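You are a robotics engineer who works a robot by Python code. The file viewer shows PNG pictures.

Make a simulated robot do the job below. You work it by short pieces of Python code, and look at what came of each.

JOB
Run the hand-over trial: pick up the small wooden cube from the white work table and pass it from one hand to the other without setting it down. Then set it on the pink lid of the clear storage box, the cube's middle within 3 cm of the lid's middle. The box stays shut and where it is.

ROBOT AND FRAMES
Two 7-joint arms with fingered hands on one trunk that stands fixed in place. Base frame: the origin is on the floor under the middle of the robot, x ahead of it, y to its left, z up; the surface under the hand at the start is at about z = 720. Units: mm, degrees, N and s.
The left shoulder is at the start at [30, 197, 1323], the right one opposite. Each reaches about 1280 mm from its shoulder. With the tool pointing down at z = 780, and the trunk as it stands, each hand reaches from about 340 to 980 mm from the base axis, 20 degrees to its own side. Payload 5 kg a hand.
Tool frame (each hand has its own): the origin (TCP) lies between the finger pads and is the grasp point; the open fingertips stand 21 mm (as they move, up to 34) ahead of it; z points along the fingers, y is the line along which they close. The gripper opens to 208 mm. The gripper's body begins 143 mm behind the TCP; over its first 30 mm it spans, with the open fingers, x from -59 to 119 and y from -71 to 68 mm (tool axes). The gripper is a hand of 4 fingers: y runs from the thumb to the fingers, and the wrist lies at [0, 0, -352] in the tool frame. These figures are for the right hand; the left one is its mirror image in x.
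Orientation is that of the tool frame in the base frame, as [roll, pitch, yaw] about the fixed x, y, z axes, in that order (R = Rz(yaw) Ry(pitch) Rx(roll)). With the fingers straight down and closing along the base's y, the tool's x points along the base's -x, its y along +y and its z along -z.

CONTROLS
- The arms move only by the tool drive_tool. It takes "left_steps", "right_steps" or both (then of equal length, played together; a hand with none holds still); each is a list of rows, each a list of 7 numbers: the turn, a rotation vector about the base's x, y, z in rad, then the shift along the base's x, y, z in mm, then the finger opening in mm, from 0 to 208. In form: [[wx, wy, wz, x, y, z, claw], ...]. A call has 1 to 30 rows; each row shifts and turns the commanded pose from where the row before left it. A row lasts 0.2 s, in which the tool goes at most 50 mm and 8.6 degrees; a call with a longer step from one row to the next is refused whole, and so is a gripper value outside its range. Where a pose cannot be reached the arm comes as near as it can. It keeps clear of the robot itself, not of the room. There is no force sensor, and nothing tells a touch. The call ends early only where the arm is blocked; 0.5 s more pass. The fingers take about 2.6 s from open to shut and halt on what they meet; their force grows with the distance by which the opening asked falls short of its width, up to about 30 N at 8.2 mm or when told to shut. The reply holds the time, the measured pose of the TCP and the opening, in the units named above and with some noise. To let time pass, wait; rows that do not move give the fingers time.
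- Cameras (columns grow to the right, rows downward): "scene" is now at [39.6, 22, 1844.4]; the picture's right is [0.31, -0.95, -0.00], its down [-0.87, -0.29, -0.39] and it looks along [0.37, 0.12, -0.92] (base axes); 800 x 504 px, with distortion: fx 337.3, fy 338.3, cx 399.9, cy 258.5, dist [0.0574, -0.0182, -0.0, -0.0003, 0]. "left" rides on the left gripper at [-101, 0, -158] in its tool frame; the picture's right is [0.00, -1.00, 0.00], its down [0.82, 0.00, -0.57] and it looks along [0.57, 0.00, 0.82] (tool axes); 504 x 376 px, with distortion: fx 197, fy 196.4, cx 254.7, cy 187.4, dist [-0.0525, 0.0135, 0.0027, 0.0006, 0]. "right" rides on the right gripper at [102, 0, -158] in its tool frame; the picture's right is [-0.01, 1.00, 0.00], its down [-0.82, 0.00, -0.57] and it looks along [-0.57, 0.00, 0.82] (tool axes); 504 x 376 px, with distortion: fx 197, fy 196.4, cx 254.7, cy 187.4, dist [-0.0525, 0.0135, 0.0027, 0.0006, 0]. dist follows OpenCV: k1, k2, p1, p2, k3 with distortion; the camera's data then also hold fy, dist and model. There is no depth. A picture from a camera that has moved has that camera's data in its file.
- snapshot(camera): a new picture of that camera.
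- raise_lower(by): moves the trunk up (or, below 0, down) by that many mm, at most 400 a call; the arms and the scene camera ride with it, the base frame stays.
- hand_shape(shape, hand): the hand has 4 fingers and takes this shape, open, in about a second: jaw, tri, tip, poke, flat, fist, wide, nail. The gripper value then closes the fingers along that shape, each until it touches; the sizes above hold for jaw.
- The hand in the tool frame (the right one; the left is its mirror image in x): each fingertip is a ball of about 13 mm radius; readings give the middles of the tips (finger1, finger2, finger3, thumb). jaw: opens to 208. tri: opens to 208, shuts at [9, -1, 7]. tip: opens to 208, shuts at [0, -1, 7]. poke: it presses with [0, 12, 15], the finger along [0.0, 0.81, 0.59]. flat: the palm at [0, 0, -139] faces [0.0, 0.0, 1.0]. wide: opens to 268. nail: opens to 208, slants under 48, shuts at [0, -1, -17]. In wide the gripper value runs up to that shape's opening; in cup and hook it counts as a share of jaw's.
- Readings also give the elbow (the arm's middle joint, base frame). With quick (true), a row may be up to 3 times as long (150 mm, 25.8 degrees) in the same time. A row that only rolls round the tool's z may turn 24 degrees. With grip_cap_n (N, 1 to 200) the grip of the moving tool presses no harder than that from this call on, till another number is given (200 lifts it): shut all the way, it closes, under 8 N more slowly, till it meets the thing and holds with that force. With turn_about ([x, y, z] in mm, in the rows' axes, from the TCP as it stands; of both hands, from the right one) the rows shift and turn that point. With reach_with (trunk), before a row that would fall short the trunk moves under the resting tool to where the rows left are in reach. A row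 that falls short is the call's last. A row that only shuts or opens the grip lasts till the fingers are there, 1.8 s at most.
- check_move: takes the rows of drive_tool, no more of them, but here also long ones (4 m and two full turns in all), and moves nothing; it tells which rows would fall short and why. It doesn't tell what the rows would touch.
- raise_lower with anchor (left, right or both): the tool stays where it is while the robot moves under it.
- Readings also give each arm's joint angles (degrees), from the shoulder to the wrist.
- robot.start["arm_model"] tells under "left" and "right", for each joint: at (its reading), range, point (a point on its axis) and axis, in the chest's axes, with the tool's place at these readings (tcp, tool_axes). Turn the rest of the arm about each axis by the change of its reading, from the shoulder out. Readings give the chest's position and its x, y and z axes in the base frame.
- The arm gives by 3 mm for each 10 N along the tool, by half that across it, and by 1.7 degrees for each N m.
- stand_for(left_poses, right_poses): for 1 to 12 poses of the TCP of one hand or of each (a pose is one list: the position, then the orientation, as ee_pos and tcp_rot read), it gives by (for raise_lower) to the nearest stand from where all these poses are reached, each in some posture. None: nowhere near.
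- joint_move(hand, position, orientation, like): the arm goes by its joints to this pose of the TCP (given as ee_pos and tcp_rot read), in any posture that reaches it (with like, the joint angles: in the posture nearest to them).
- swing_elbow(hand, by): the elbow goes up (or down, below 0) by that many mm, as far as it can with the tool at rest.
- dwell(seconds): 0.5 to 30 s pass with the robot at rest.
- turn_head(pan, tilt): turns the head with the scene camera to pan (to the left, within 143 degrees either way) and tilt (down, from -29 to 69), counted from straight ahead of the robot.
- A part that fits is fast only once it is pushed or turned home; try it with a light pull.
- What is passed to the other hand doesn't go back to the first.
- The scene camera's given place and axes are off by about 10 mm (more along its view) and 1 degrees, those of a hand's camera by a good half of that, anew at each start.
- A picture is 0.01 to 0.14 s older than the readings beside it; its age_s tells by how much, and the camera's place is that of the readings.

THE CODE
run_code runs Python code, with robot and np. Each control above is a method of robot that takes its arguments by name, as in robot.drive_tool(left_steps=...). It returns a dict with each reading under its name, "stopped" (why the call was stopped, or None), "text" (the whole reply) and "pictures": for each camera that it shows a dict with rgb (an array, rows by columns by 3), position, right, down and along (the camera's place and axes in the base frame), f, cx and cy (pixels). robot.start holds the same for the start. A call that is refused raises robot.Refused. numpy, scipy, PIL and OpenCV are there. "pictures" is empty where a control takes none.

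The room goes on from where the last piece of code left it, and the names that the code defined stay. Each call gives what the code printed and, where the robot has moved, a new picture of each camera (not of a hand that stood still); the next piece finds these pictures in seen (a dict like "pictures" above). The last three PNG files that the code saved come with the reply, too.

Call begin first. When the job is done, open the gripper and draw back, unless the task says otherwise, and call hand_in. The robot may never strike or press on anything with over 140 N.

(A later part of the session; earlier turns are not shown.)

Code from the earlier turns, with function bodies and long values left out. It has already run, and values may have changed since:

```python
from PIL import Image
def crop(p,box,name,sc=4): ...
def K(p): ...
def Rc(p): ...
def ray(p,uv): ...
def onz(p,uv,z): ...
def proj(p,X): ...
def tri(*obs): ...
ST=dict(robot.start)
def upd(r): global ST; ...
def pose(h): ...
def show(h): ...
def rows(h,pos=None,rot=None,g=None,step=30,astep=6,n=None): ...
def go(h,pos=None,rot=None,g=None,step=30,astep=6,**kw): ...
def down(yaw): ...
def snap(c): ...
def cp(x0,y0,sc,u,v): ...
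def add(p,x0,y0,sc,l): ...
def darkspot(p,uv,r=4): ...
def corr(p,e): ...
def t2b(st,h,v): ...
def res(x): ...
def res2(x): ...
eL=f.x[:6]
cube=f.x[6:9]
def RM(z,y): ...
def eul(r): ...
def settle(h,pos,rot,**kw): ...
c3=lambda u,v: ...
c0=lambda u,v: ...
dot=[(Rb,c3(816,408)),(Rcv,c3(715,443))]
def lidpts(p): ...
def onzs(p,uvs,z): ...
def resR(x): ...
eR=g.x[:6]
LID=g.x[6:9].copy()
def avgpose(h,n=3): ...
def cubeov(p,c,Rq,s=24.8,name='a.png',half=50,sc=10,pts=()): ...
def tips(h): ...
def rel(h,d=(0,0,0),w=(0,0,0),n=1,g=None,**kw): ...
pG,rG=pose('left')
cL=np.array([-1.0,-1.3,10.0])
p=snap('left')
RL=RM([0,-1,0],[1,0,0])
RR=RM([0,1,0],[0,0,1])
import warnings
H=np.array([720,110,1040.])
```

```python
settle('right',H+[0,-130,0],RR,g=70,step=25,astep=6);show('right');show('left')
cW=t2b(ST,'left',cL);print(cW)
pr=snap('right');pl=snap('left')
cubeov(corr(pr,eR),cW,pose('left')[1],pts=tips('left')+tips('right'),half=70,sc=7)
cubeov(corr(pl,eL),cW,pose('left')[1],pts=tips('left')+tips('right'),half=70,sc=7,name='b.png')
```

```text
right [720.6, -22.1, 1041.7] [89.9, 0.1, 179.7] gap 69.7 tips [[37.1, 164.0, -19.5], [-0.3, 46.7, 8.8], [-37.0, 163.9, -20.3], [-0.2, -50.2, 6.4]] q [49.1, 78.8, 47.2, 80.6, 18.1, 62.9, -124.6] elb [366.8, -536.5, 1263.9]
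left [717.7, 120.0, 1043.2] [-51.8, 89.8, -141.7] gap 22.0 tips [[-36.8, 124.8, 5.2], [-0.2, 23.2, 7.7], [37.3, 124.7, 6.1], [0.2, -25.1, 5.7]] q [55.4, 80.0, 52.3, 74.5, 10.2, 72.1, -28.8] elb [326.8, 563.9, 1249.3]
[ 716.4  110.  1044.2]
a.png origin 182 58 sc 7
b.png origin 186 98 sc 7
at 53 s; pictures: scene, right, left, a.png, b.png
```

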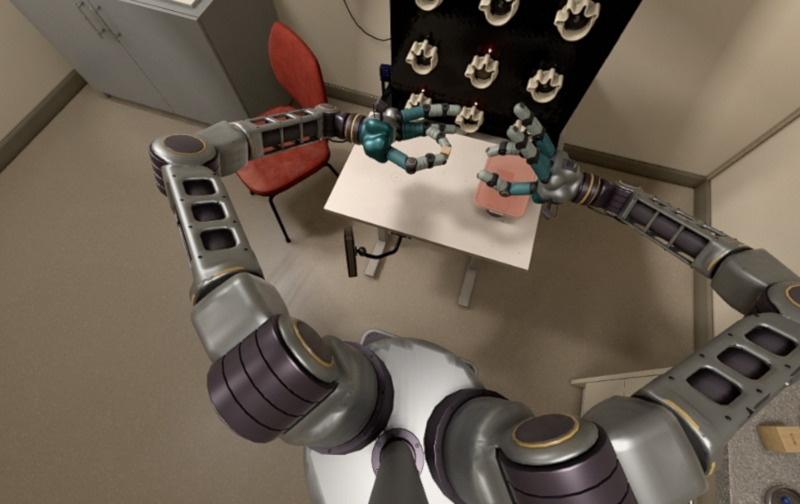

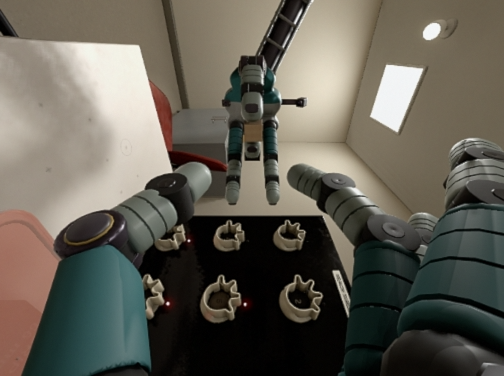

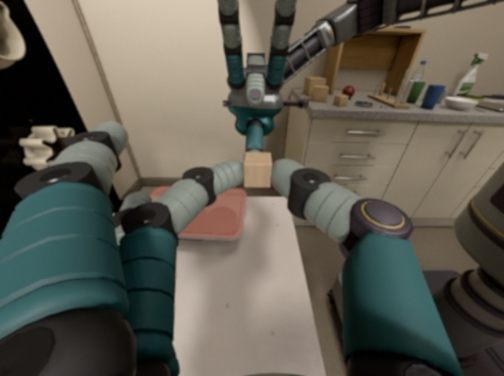

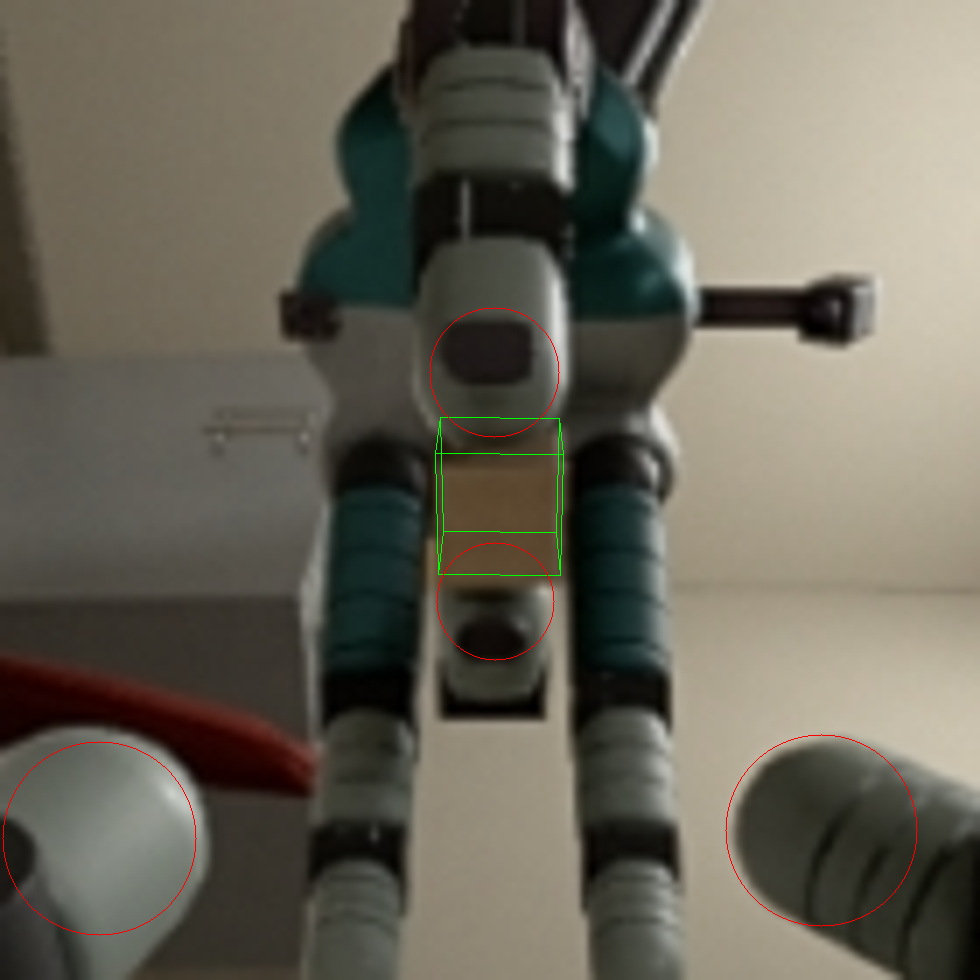

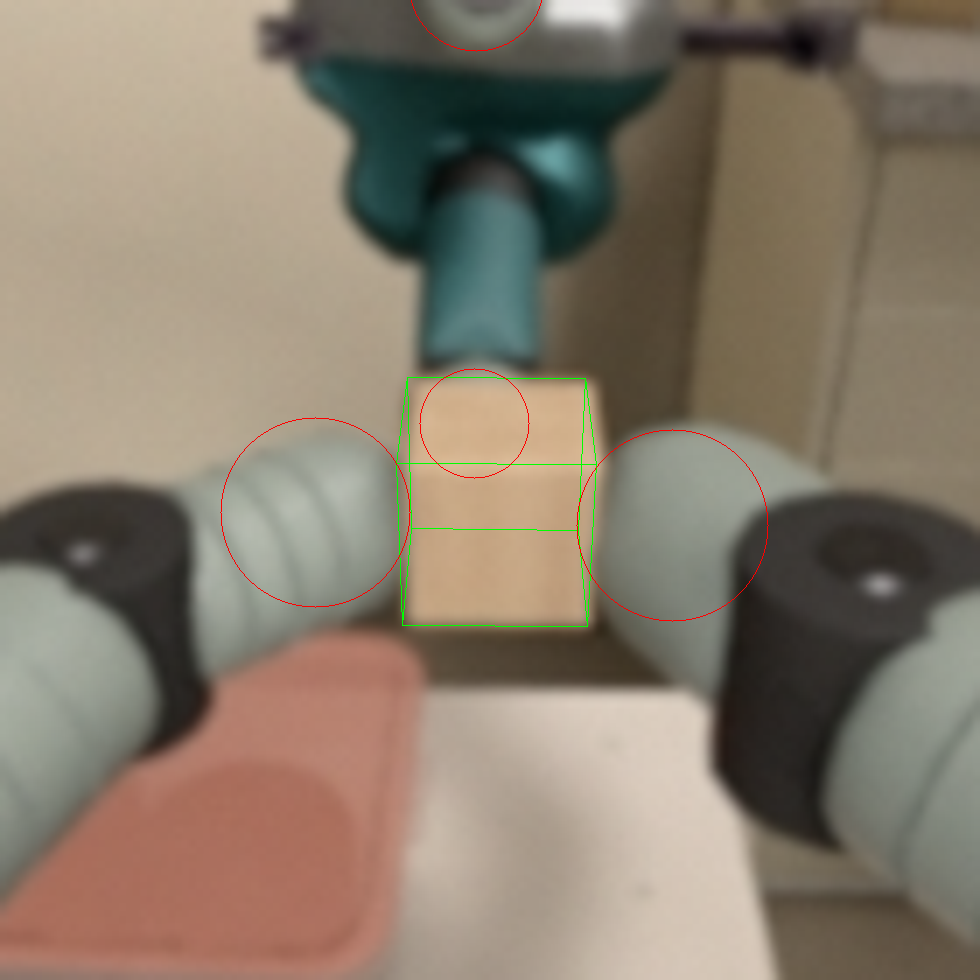

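```python
settle('right',[716.8,70,1043.5],RR,g=60,step=15);show('right');show('left')
def look2():
    global pr,pl,cW
    cW=t2b(ST,'left',cL);p,r=pose('right');print('cube',cW,'in right tool',r.inv().apply(cW-p))
    pr=snap('right');pl=snap('left')
    cubeov(corr(pr,eR),cW,pose('left')[1],pts=tips('left')+tips('right'),half=60,sc=8)
    cubeov(corr(pl,eL),cW,pose('left')[1],pts=tips('left')+tips('right'),half=60,sc=8,name='b.png')
look2()
```

```text
right [714.5, 72.3, 1042.9] [90.3, 0.0, -180.0] gap 58.3 tips [[37.1, 163.1, -17.7], [0.3, 43.6, 9.6], [-37.4, 163.2, -18.4], [0.2, -44.9, 6.6]] q [44.5, 80.7, 47.8, 84.8, 19.8, 54.1, -125.9] elb [391.8, -502.9, 1258.5]
left [717.5, 120.5, 1043.2] [-50.9, 89.7, -140.8] gap 22.0 tips [[-36.8, 124.8, 5.2], [-0.2, 23.2, 7.7], [37.3, 124.7, 6.1], [0.2, -25.1, 5.7]] q [55.8, 80.3, 53.2, 74.6, 9.2, 71.9, -28.1] elb [325.1, 563.4, 1243.2]
cube [ 716.2  110.5 1044.2] in right tool [-1.7  1.5 38.2]
a.png origin 191 100 sc 8
b.png origin 196 108 sc 8
at 56 s; pictures: scene, right, a.png, b.png
```

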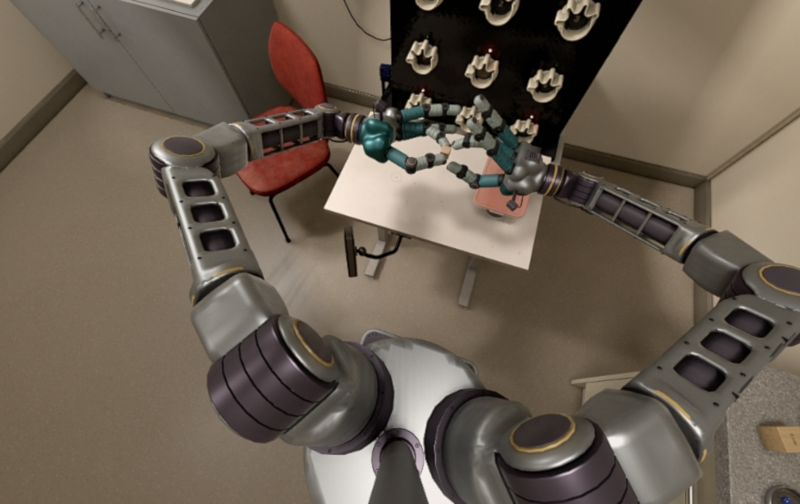

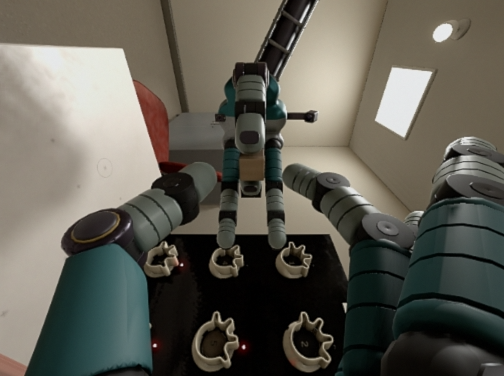

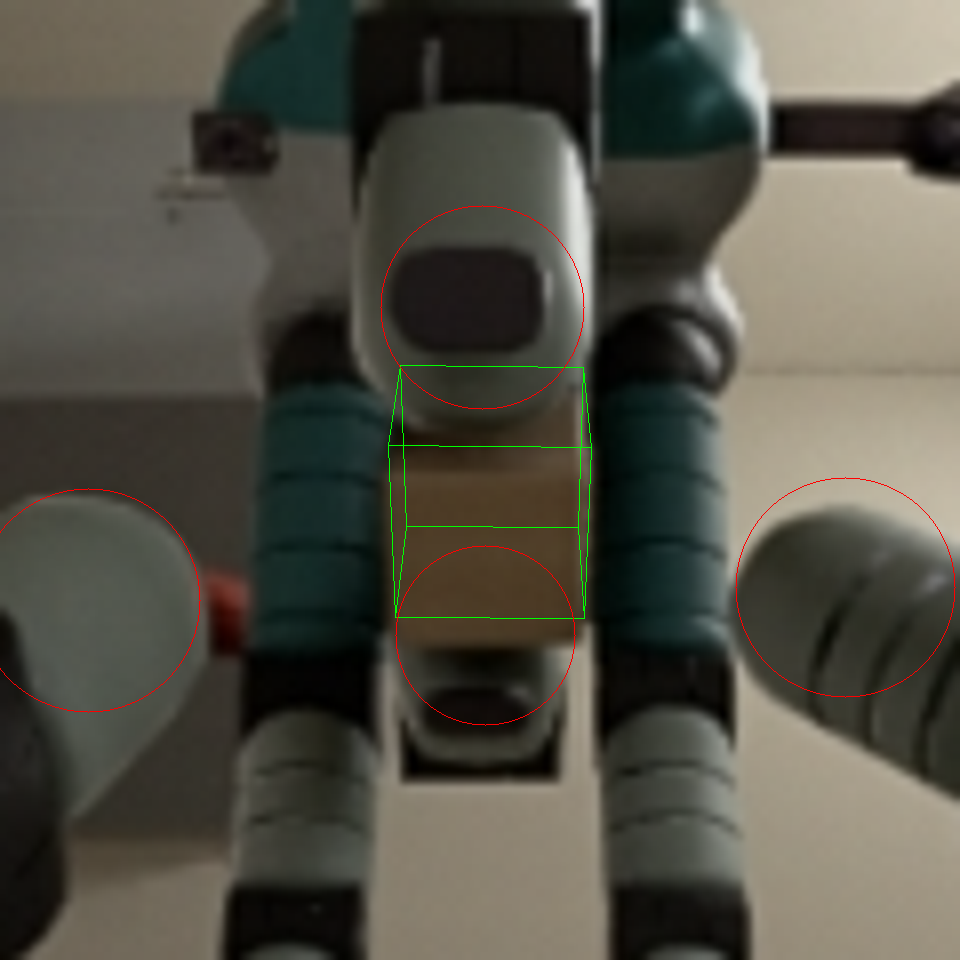

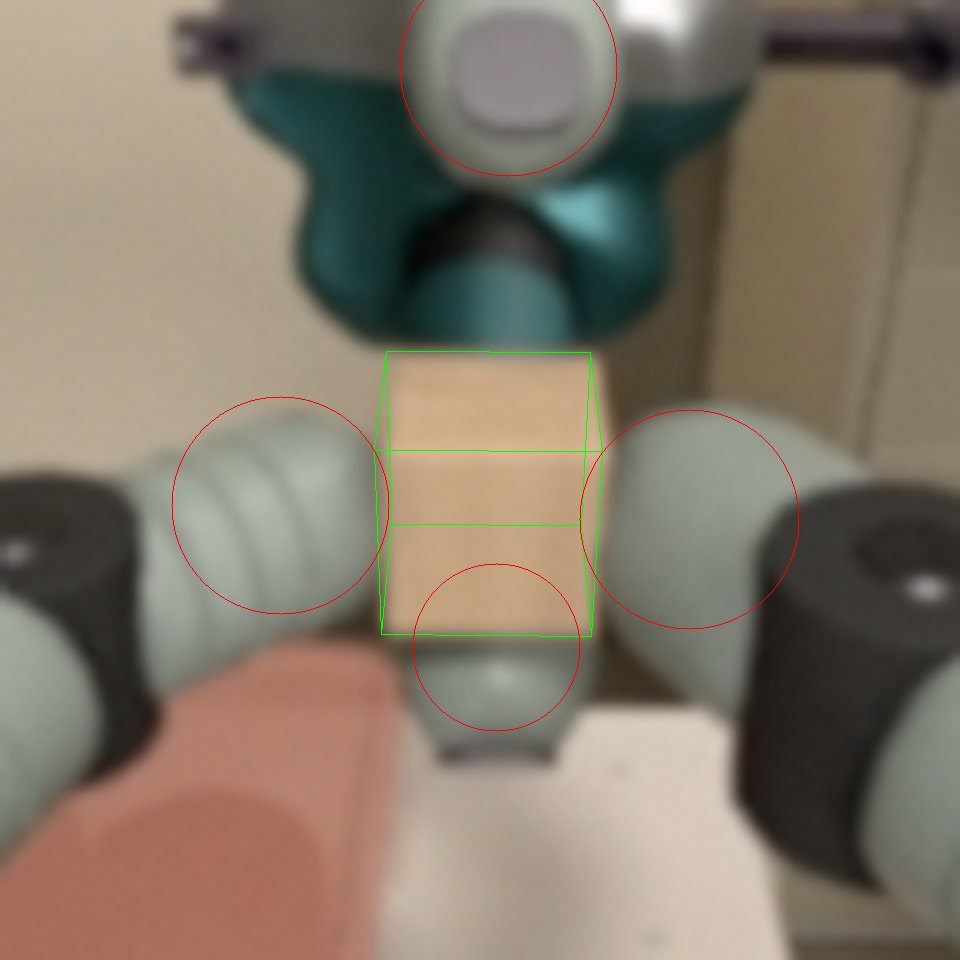

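```python
rel('right',(1.5,27.5,1.5),n=4);upd(robot.dwell(seconds=0.5));show('right');show('left');look2()
```

```text
right [717.8, 99.1, 1043.8] [90.3, 0.0, -180.0] gap 58.3 tips [[37.1, 163.1, -17.7], [0.3, 43.6, 9.6], [-37.4, 163.2, -18.4], [0.2, -44.9, 6.6]] q [42.8, 81.7, 48.2, 84.9, 20.1, 52.0, -125.8] elb [402.0, -494.9, 1257.3]
left [717.5, 120.5, 1043.3] [-49.4, 89.8, -139.4] gap 22.0 tips [[-36.8, 124.8, 5.2], [-0.2, 23.2, 7.7], [37.3, 124.7, 6.1], [0.2, -25.1, 5.7]] q [55.8, 80.3, 53.2, 74.6, 9.2, 71.9, -28.1] elb [325.9, 567.8, 1244.8]
cube [ 716.2  110.5 1044.3] in right tool [ 1.6  0.6 11.4]
a.png origin 188 111 sc 8
b.png origin 196 108 sc 8
at 57 s; pictures: scene, right, a.png, b.png
```

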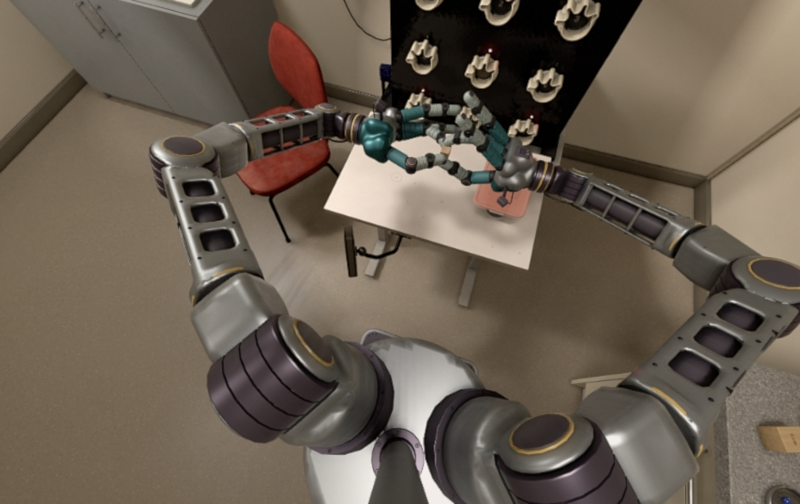

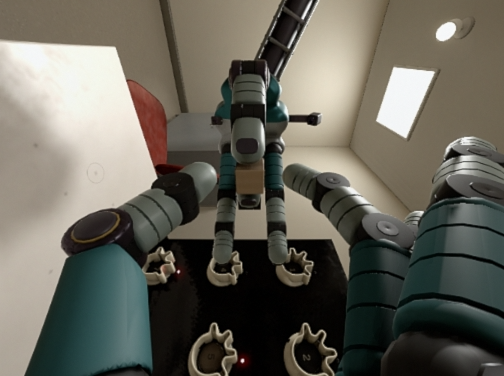

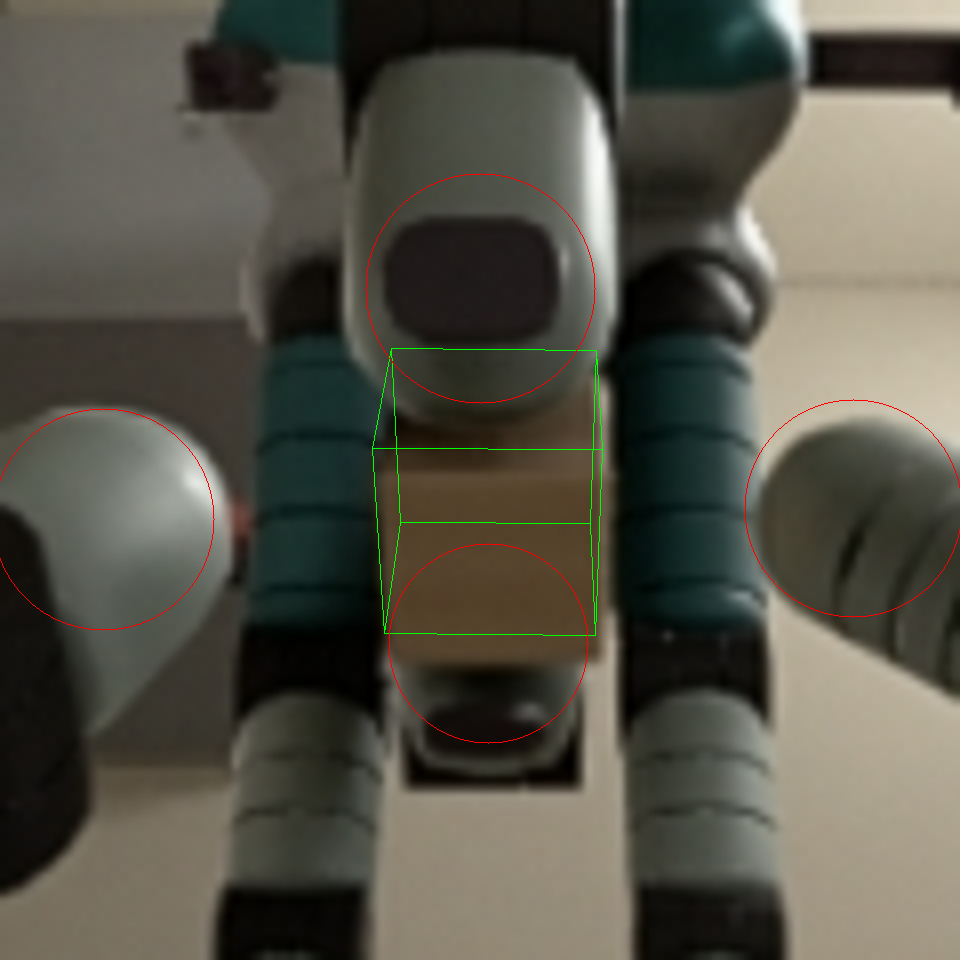

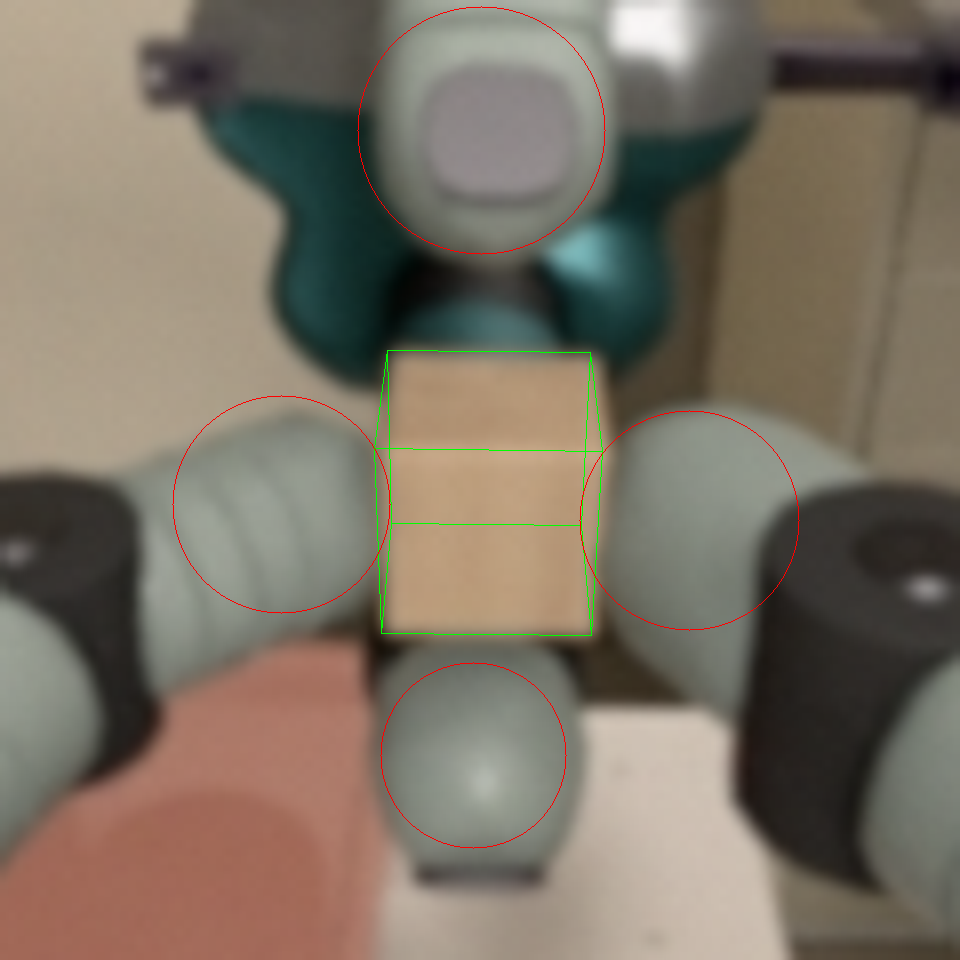

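```python
rel('right',g=36);show('right')
rel('right',g=0,n=3,grip_cap_n=7);upd(robot.dwell(seconds=1));show('right');show('left');look2()
```

```text
right [717.8, 99.0, 1043.7] [90.3, 0.0, -180.0] gap 36.3 tips [[37.2, 159.0, -15.1], [-0.2, 31.7, 8.4], [-36.9, 160.0, -14.6], [-0.1, -33.7, 5.7]] q [42.8, 81.7, 48.2, 84.9, 20.1, 52.0, -125.8] elb [402.0, -494.9, 1257.3]
right [717.7, 99.4, 1043.9] [90.3, 0.0, -180.0] gap 20.6 tips [[37.1, 129.8, 4.2], [0.2, 23.3, 8.7], [-36.5, 124.5, 6.4], [-0.2, -24.7, 5.6]] q [42.8, 81.7, 48.3, 84.9, 20.1, 52.0, -125.8] elb [402.5, -491.1, 1256.5]
left [717.5, 120.2, 1043.1] [-48.9, 89.8, -138.8] gap 22.1 tips [[-36.8, 124.8, 5.2], [-0.2, 23.2, 7.7], [37.3, 124.7, 6.1], [0.2, -25.1, 5.7]] q [55.8, 80.4, 53.2, 74.6, 9.2, 71.9, -28.1] elb [327.5, 565.7, 1242.7]
cube [ 716.2  110.2 1044.1] in right tool [ 1.5  0.3 10.8]
a.png origin 188 112 sc 8
b.png origin 196 108 sc 8
at 61 s; pictures: scene, right, a.png, b.png
```

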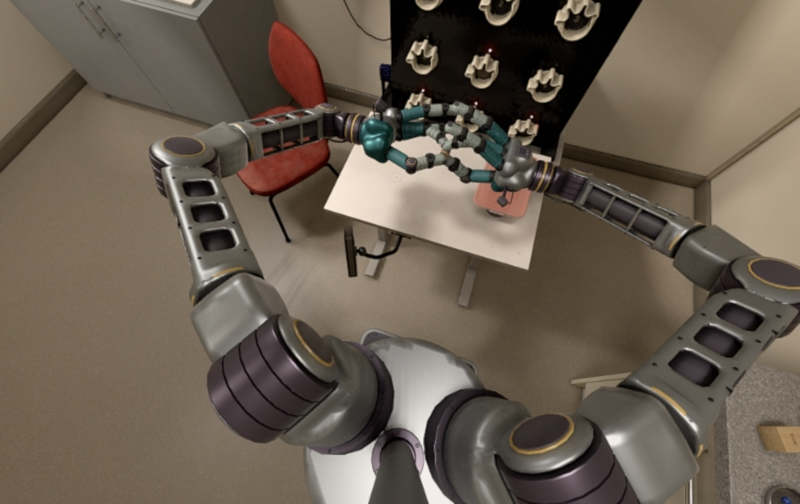

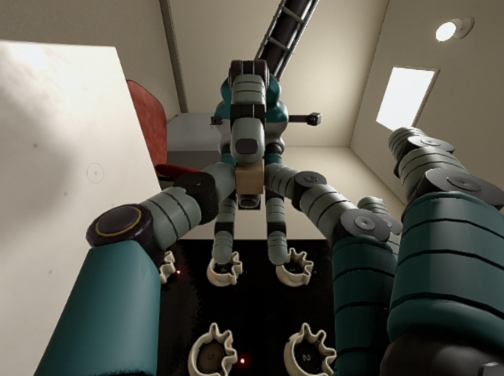

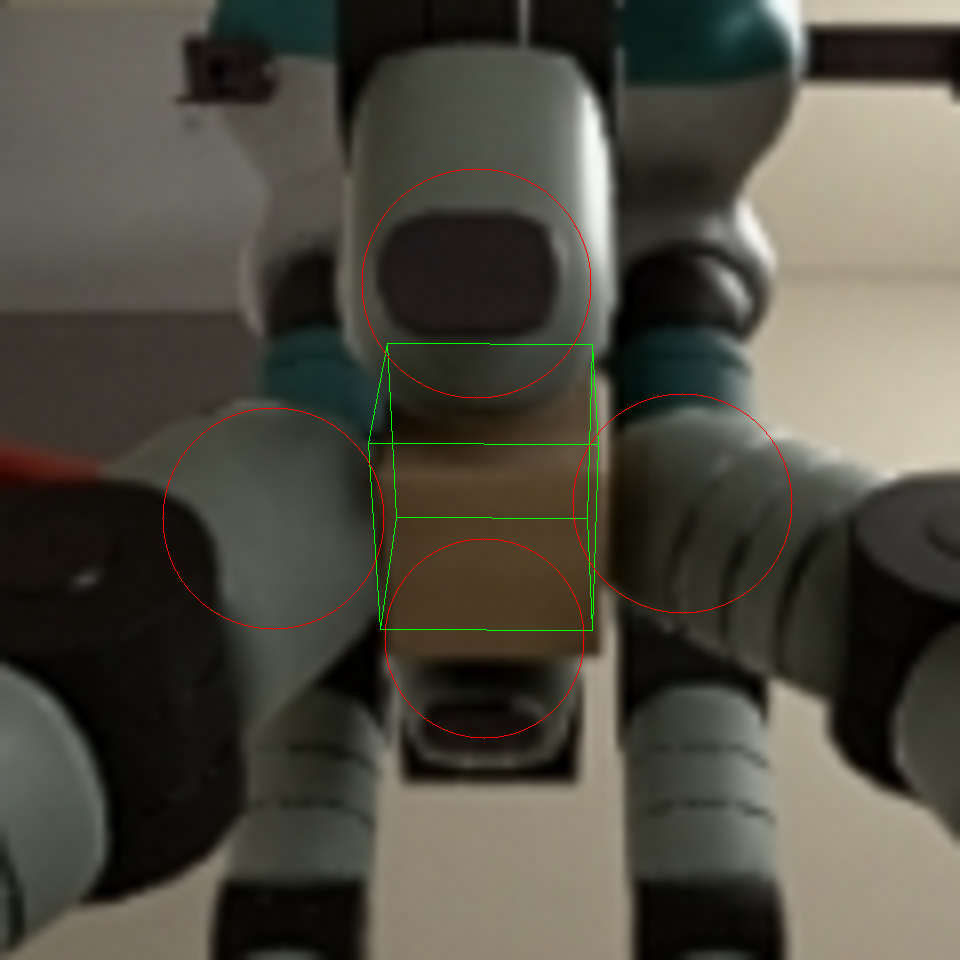

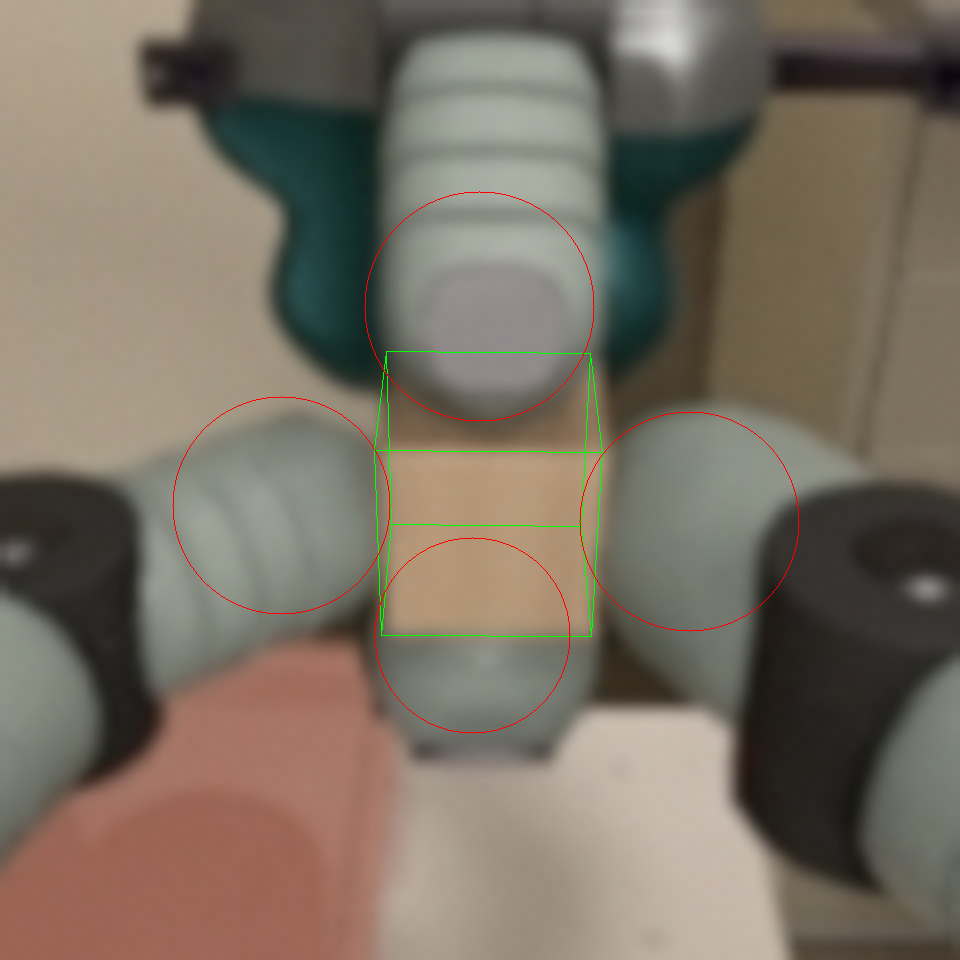

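```python
rel('right',g=0,n=2,grip_cap_n=10);show('right')
rel('left',g=60,n=2);upd(robot.dwell(seconds=0.5));show('left');show('right')
assert ST['left_finger_gap']>50 and 18<ST['right_finger_gap']<27
rel('left',(0,40,0),n=4);upd(robot.dwell(seconds=0.5));show('left');show('right')
cR=np.array([0,-0.5,10.])
pr=snap('right');pl=snap('left');cW=t2b(ST,'right',cR)
cubeov(corr(pr,eR),cW,pose('right')[1],pts=tips('right'),half=60,sc=8)
cubeov(corr(pl,eL),cW,pose('right')[1],pts=tips('right'),half=60,sc=8,name='b.png')
```

```text
right [717.7, 99.4, 1043.9] [90.3, 0.0, -180.0] gap 20.6 tips [[37.3, 125.0, 6.6], [-0.7, 23.4, 8.1], [-36.5, 124.5, 6.4], [-0.2, -24.7, 5.6]] q [42.8, 81.7, 48.3, 84.9, 20.1, 52.0, -125.8] elb [402.5, -491.1, 1256.5]
left [717.5, 120.5, 1043.3] [-48.9, 89.8, -138.8] gap 59.6 tips [[-36.9, 163.3, -20.7], [-0.7, 41.7, 7.5], [36.5, 161.8, -17.3], [-1.0, -45.0, 6.0]] q [55.8, 80.3, 53.2, 74.6, 9.2, 71.9, -28.1] elb [327.1, 566.5, 1243.1]
right [717.8, 99.1, 1043.7] [90.3, 0.0, -180.0] gap 20.6 tips [[37.3, 125.0, 6.6], [-0.7, 23.4, 8.1], [-36.5, 124.5, 6.4], [-0.2, -24.7, 5.6]] q [42.8, 81.7, 48.2, 84.9, 20.1, 52.0, -125.8] elb [400.8, -492.4, 1257.6]
left [717.0, 160.5, 1043.4] [-47.8, 89.8, -137.6] gap 59.6 tips [[-36.9, 163.3, -20.7], [-0.7, 41.7, 7.5], [36.6, 161.3, -17.2], [-1.0, -45.0, 6.0]] q [56.7, 79.8, 52.8, 71.1, 9.3, 76.5, -28.0] elb [320.4, 574.3, 1245.9]
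right [717.4, 99.1, 1044.5] [90.4, 0.0, -180.0] gap 20.6 tips [[37.3, 125.0, 6.6], [-0.7, 23.4, 8.1], [-36.5, 124.5, 6.4], [-0.2, -24.7, 5.6]] q [42.8, 81.7, 48.3, 84.9, 20.1, 52.0, -125.8] elb [400.6, -493.7, 1254.5]
a.png origin 187 113 sc 8
b.png origin 194 91 sc 8
at 66 s; pictures: scene, left, a.png, b.png
```

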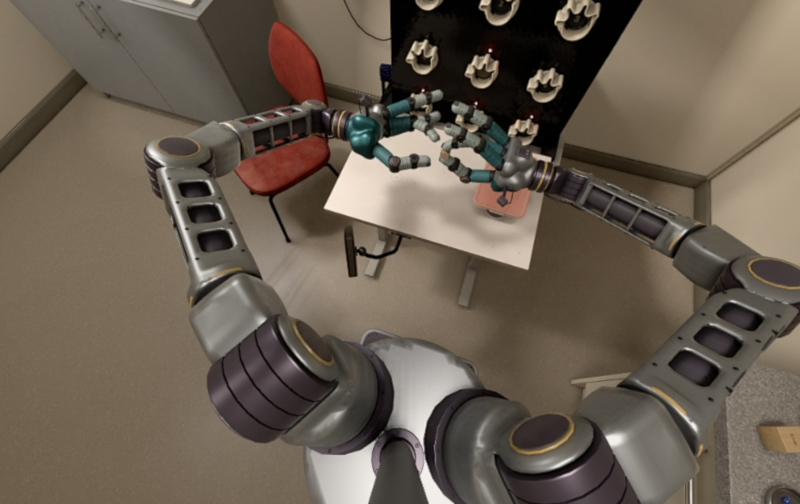

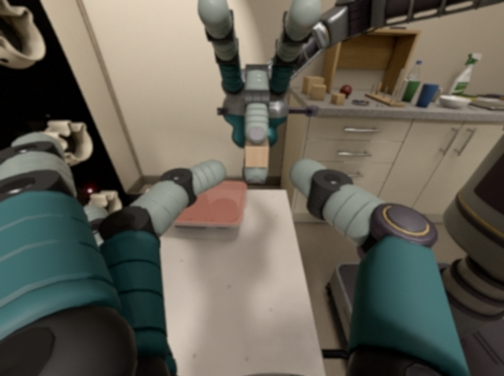

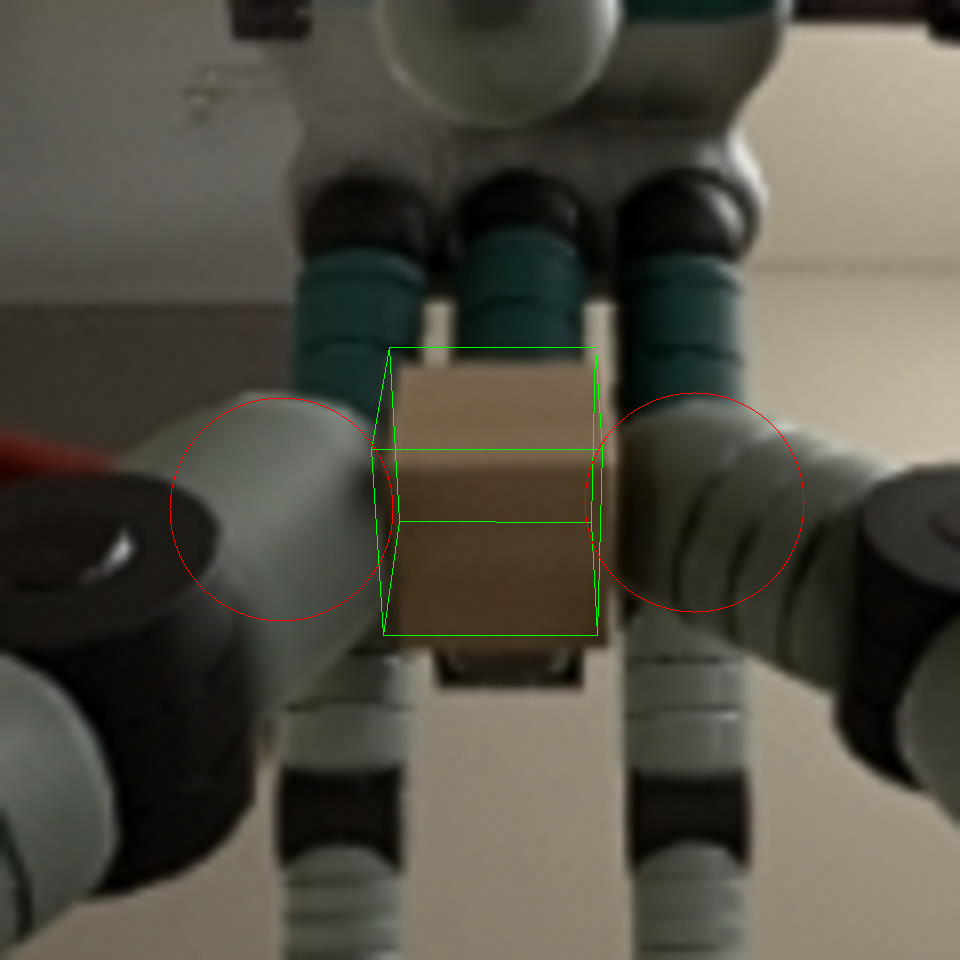

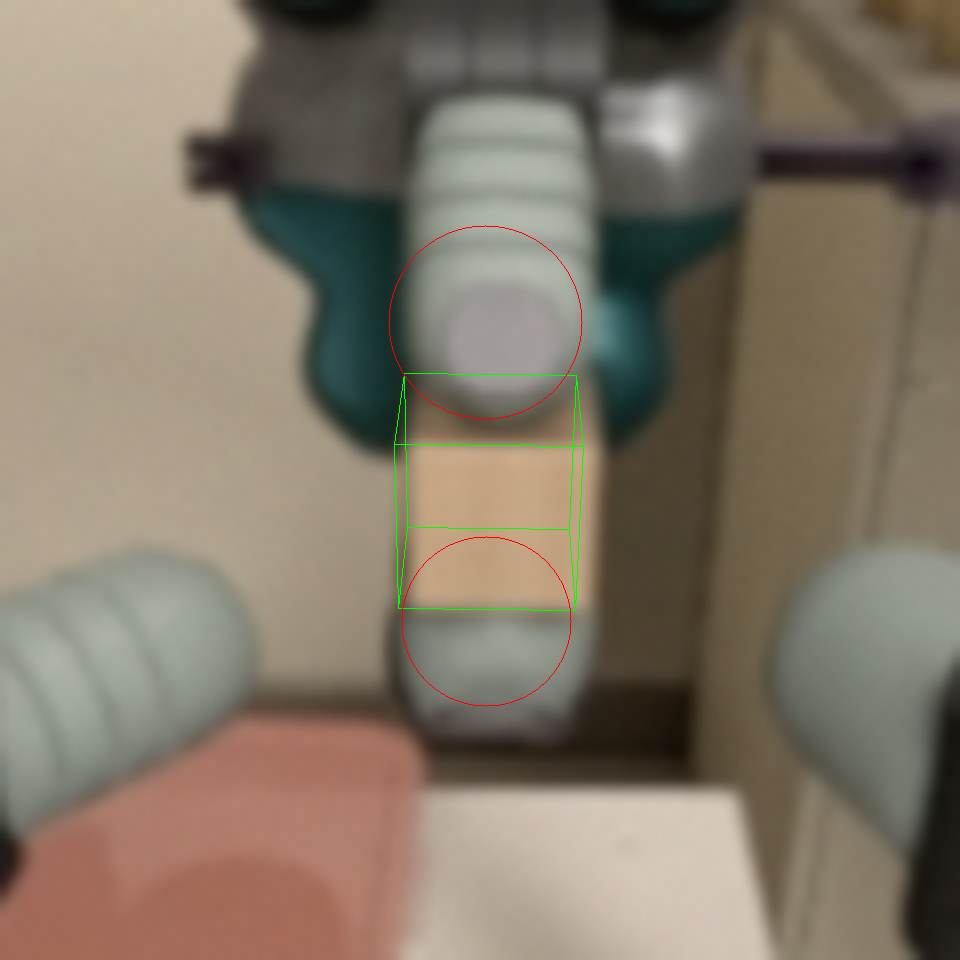

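```python
rel('left',(0,70,0),n=4)
rel('right',(0,-110,0),n=5)
print(robot.check_move(right_steps=rows('right',[800,-110,1000],down(-2),n=18))['text'])
go('right',[800,-110,1000],down(-2),step=20,astep=5);show('right')
settle('right',[878,-110,900],down(-2),step=15);show('right');show('left')
def look3(half=60,sc=8):
    global pr,pl,cW
    pr=snap('right');pl=snap('left');cW=t2b(ST,'right',cR);print('cube',cW)
    cubeov(corr(pr,eR),cW,pose('right')[1],half=half,sc=sc)
    cubeov(corr(pl,eL),cW,pose('right')[1],half=half,sc=sc,name='b.png')
    print('dot in right',proj(corr(pr,eR),LID),'left',proj(corr(pl,eL),LID))
look3()
```

```text
every row is in reach
right fingertips at the last pose, as now bent (base frame): [[766.0, 16.0, 994.0], [799.0, -87.0, 992.0], [840.0, 14.0, 994.0], [797.0, -135.0, 994.0]]
right [798.2, -108.7, 1000.9] [179.3, -0.4, 177.7] gap 20.6 tips [[37.3, 125.0, 6.6], [-0.7, 23.4, 8.1], [-36.3, 123.5, 6.2], [-0.2, -24.7, 5.6]] q [-7.1, 52.4, -0.8, 77.9, -23.0, 54.4, -66.8] elb [431.6, -241.1, 1581.9]
right [879.0, -108.9, 898.0] [-179.5, 0.3, 178.3] gap 20.6 tips [[37.3, 125.0, 6.6], [-0.7, 23.4, 8.1], [-36.3, 123.5, 6.2], [-0.2, -24.7, 5.6]] q [-4.5, 68.7, -0.8, 57.5, -23.7, 57.1, -70.6] elb [488.8, -207.0, 1461.6]
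left [718.0, 229.6, 1041.9] [-43.9, 89.8, -134.0] gap 60.0 tips [[-36.9, 163.3, -20.7], [-0.7, 41.7, 7.5], [36.6, 161.3, -17.2], [-1.0, -45.0, 6.0]] q [57.2, 79.8, 51.8, 63.1, 9.3, 85.0, -27.7] elb [316.2, 574.4, 1248.6]
cube [ 879.  -109.5  888. ]
a.png origin 189 114 sc 8
b.png origin 137 97 sc 8
dot in right [[250.8 139.2]] left [[202.3 183.2]]
at 76 s; pictures: scene, right, left, a.png, b.png
```

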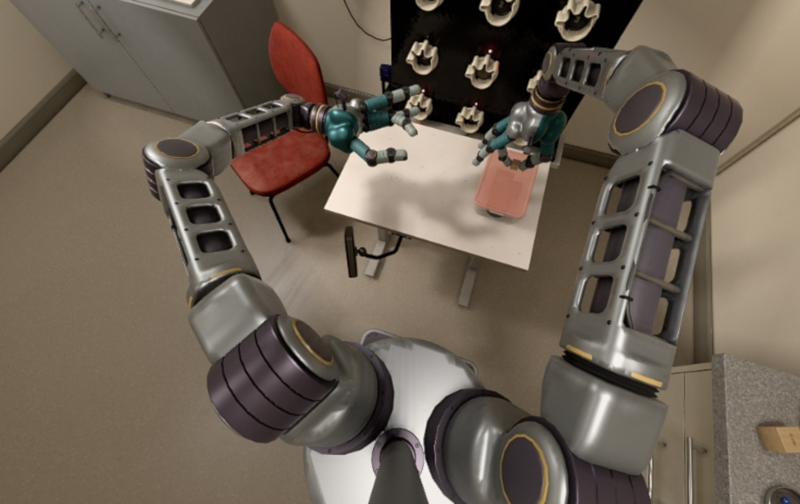

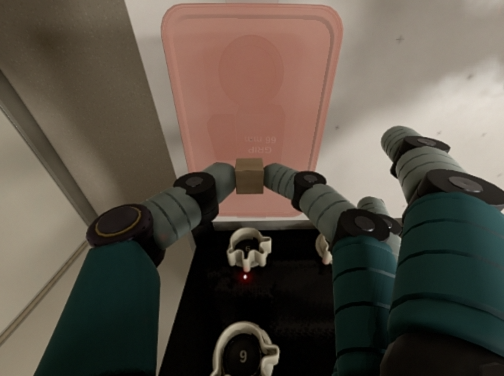

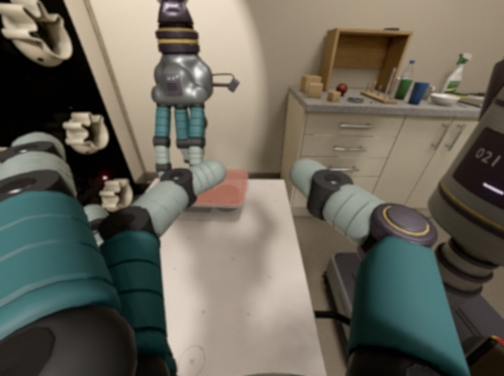

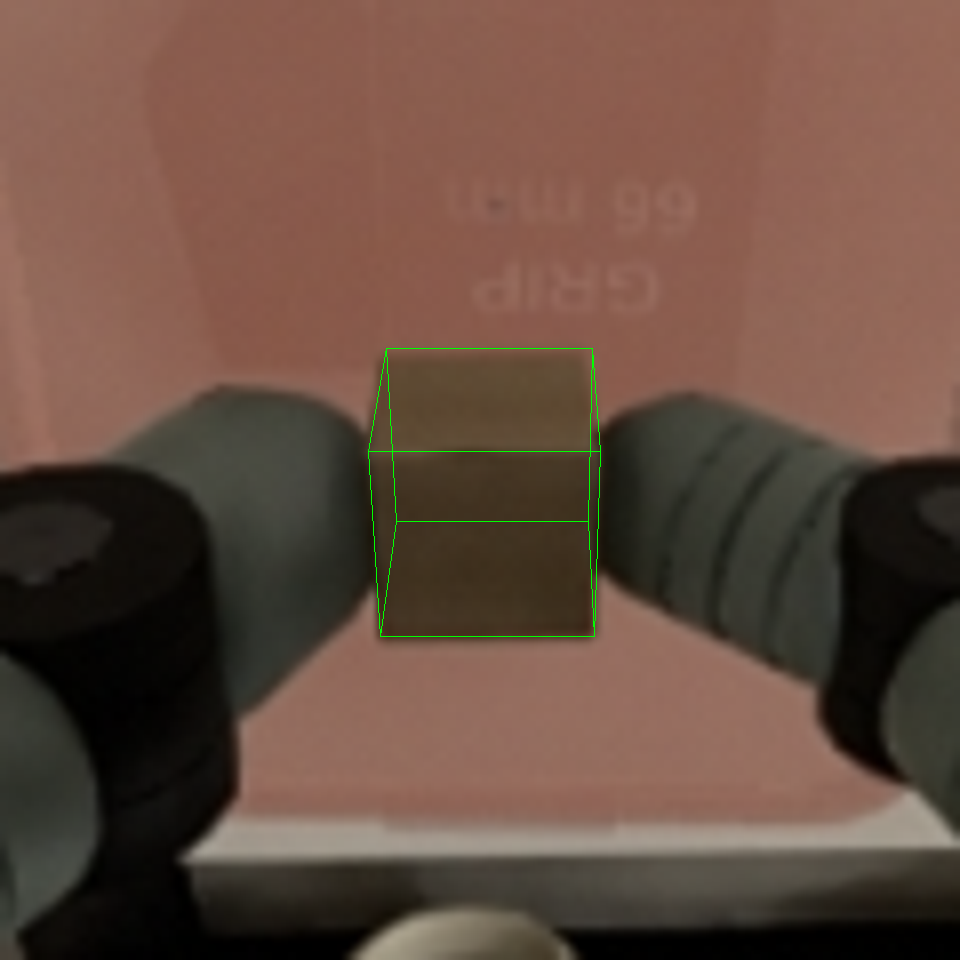

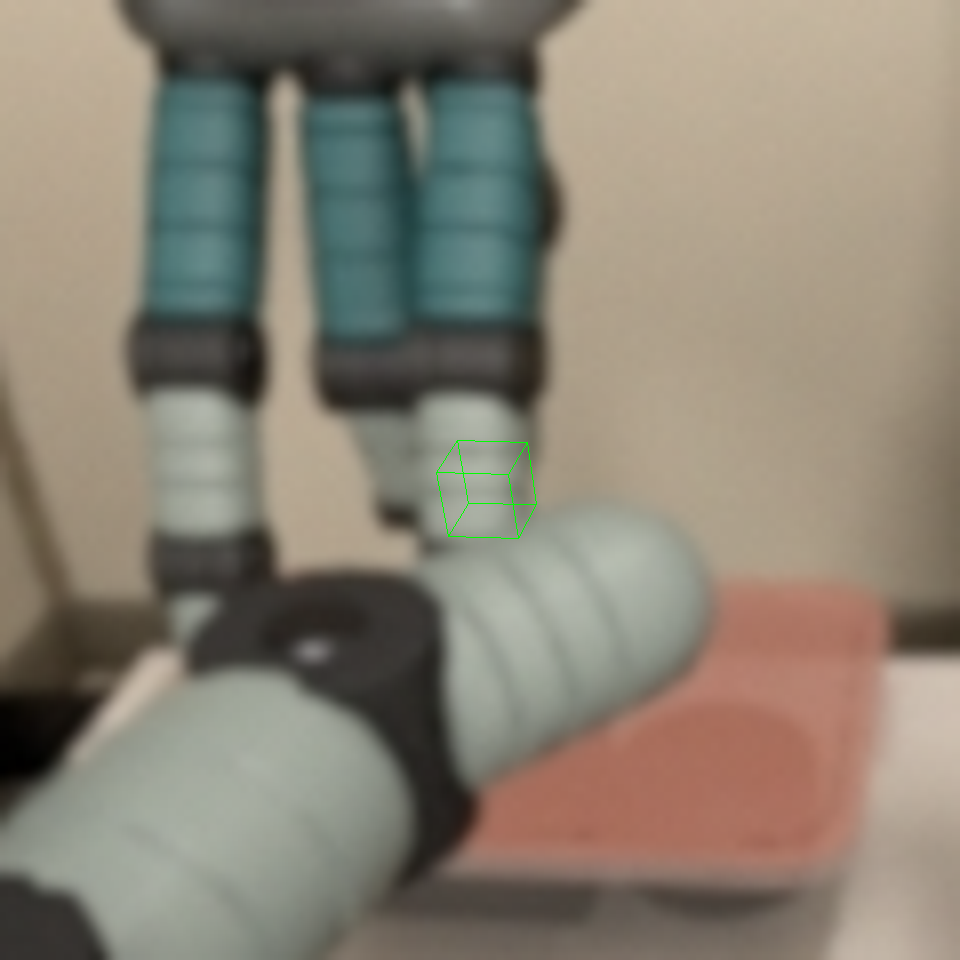

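```python
DV=[(pr,cp(189,114,8,497,205))]
ims=[]
for y in (-160,-60):
    settle('right',[885,y,858],down(-2),step=15);show('right')
    p=snap('right');u=proj(corr(p,eR),LID)[0];d=darkspot(p,u,4);print(u,d);DV.append((p,d))
    x0,y0=int(u[0])-20,int(u[1])-20
    ims.append(np.array(Image.fromarray(p['rgb']).crop((x0,y0,x0+40,y0+40)).resize((480,480),Image.BICUBIC)));print(x0,y0)
Image.fromarray(np.hstack(ims)).save('a.png')
print(tri(*[(corr(p,eR),u) for p,u in DV[1:]]))
print(tri(*[(corr(p,eR),u) for p,u in DV+dot]))
```

```text
right [882.6, -161.0, 857.9] [180.0, -0.2, 177.8] gap 20.0 tips [[37.3, 125.0, 6.6], [0.0, 23.0, 9.9], [-36.3, 123.5, 6.2], [-0.2, -24.7, 5.6]] q [0.1, 71.2, -0.6, 54.9, -23.6, 56.0, -74.4] elb [495.7, -237.2, 1428.4]
[295.  148.3] (294.64947817420096, 150.99386997610208)
274 128
right [888.3, -61.3, 857.8] [-180.0, 0.1, 178.2] gap 20.0 tips [[37.3, 125.0, 6.6], [0.0, 23.0, 9.9], [-36.3, 123.5, 6.2], [-0.2, -24.7, 5.6]] q [-6.1, 75.3, -0.3, 50.9, -23.3, 57.7, -69.1] elb [503.2, -175.6, 1412.2]
[205.5 147. ] (205.00839562601203, 147.550042428057)
185 127
(array([ 879.5, -111.1,  801.9]), [1.1972749597725043, 1.19727495977284])
(array([ 878.2, -110.7,  802. ]), [0.6341353765928437, 2.439026660388715, 0.14287040432203793, 0.8662700515897549, 1.2909019769524244])
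at 80 s; pictures: scene, right, a.png
```

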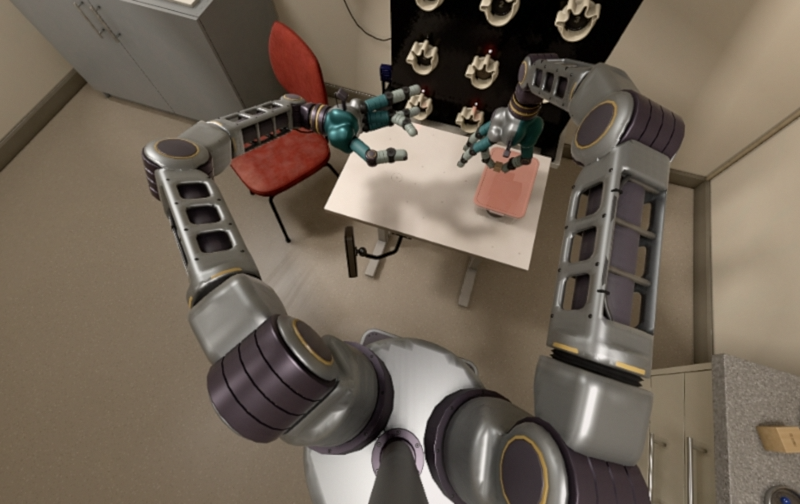

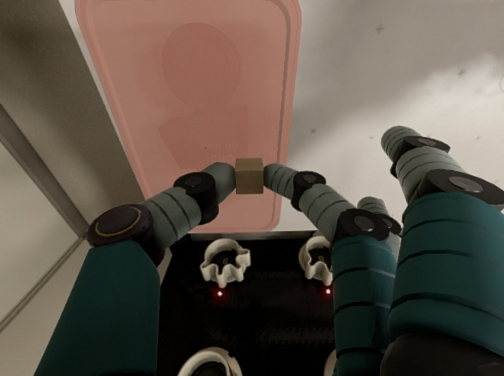

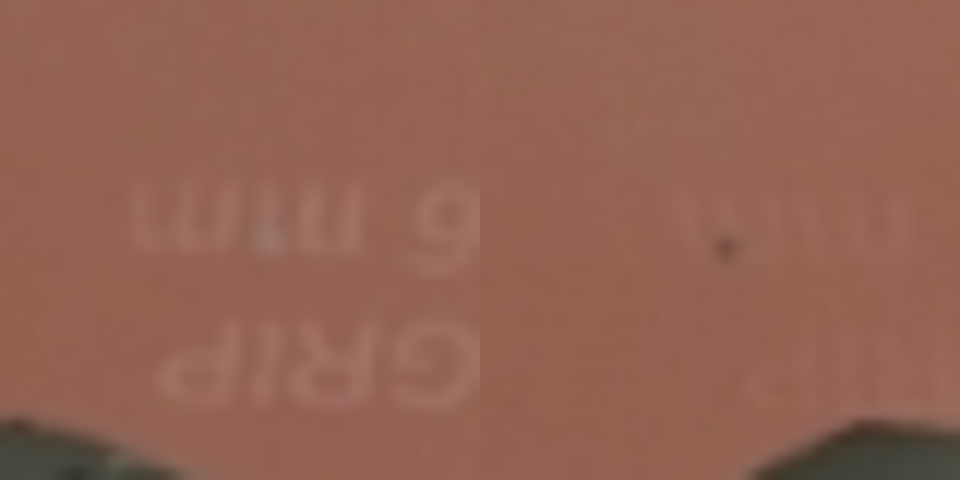

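```python
DV[1]=(DV[1][0],cp(274,128,12,272,238))
print(tri(*[(corr(p,eR),u) for p,u in DV[1:]]))
print(tri(*[(corr(p,eR),u) for p,u in DV+dot]))
settle('right',[878.3,-110,850],down(-2),step=15);show('right')
settle('right',[878.3,-110,835],down(-2),step=5);show('right')
pr=snap('right');PD=[(pr,dict(ST))]
crop(pr,(189,114,309,234),'a.png',8)
```

```text
(array([ 876.3, -110.1,  804.2]), [0.8202978645418507, 0.8202978645418015])
(array([ 877.4, -110.4,  801.9]), [0.46544783054576094, 1.106240005001791, 0.8972105536243166, 0.5851631055751076, 0.5766088805075565])
right [878.1, -109.0, 850.0] [179.9, 0.1, 177.8] gap 20.0 tips [[37.3, 125.0, 6.6], [0.0, 23.0, 9.9], [-36.3, 123.5, 6.2], [-0.2, -24.7, 5.6]] q [-3.2, 72.5, -0.7, 55.9, -23.7, 54.7, -70.4] elb [499.6, -208.3, 1430.4]
right [877.5, -109.1, 835.7] [-179.9, -0.2, 178.1] gap 20.0 tips [[37.3, 125.0, 6.6], [0.0, 23.0, 9.9], [-36.3, 123.5, 6.2], [-0.2, -24.7, 5.6]] q [-2.7, 73.9, -0.7, 54.8, -23.9, 54.6, -71.0] elb [498.7, -208.3, 1414.6]
at 83 s; pictures: scene, right, a.png
```

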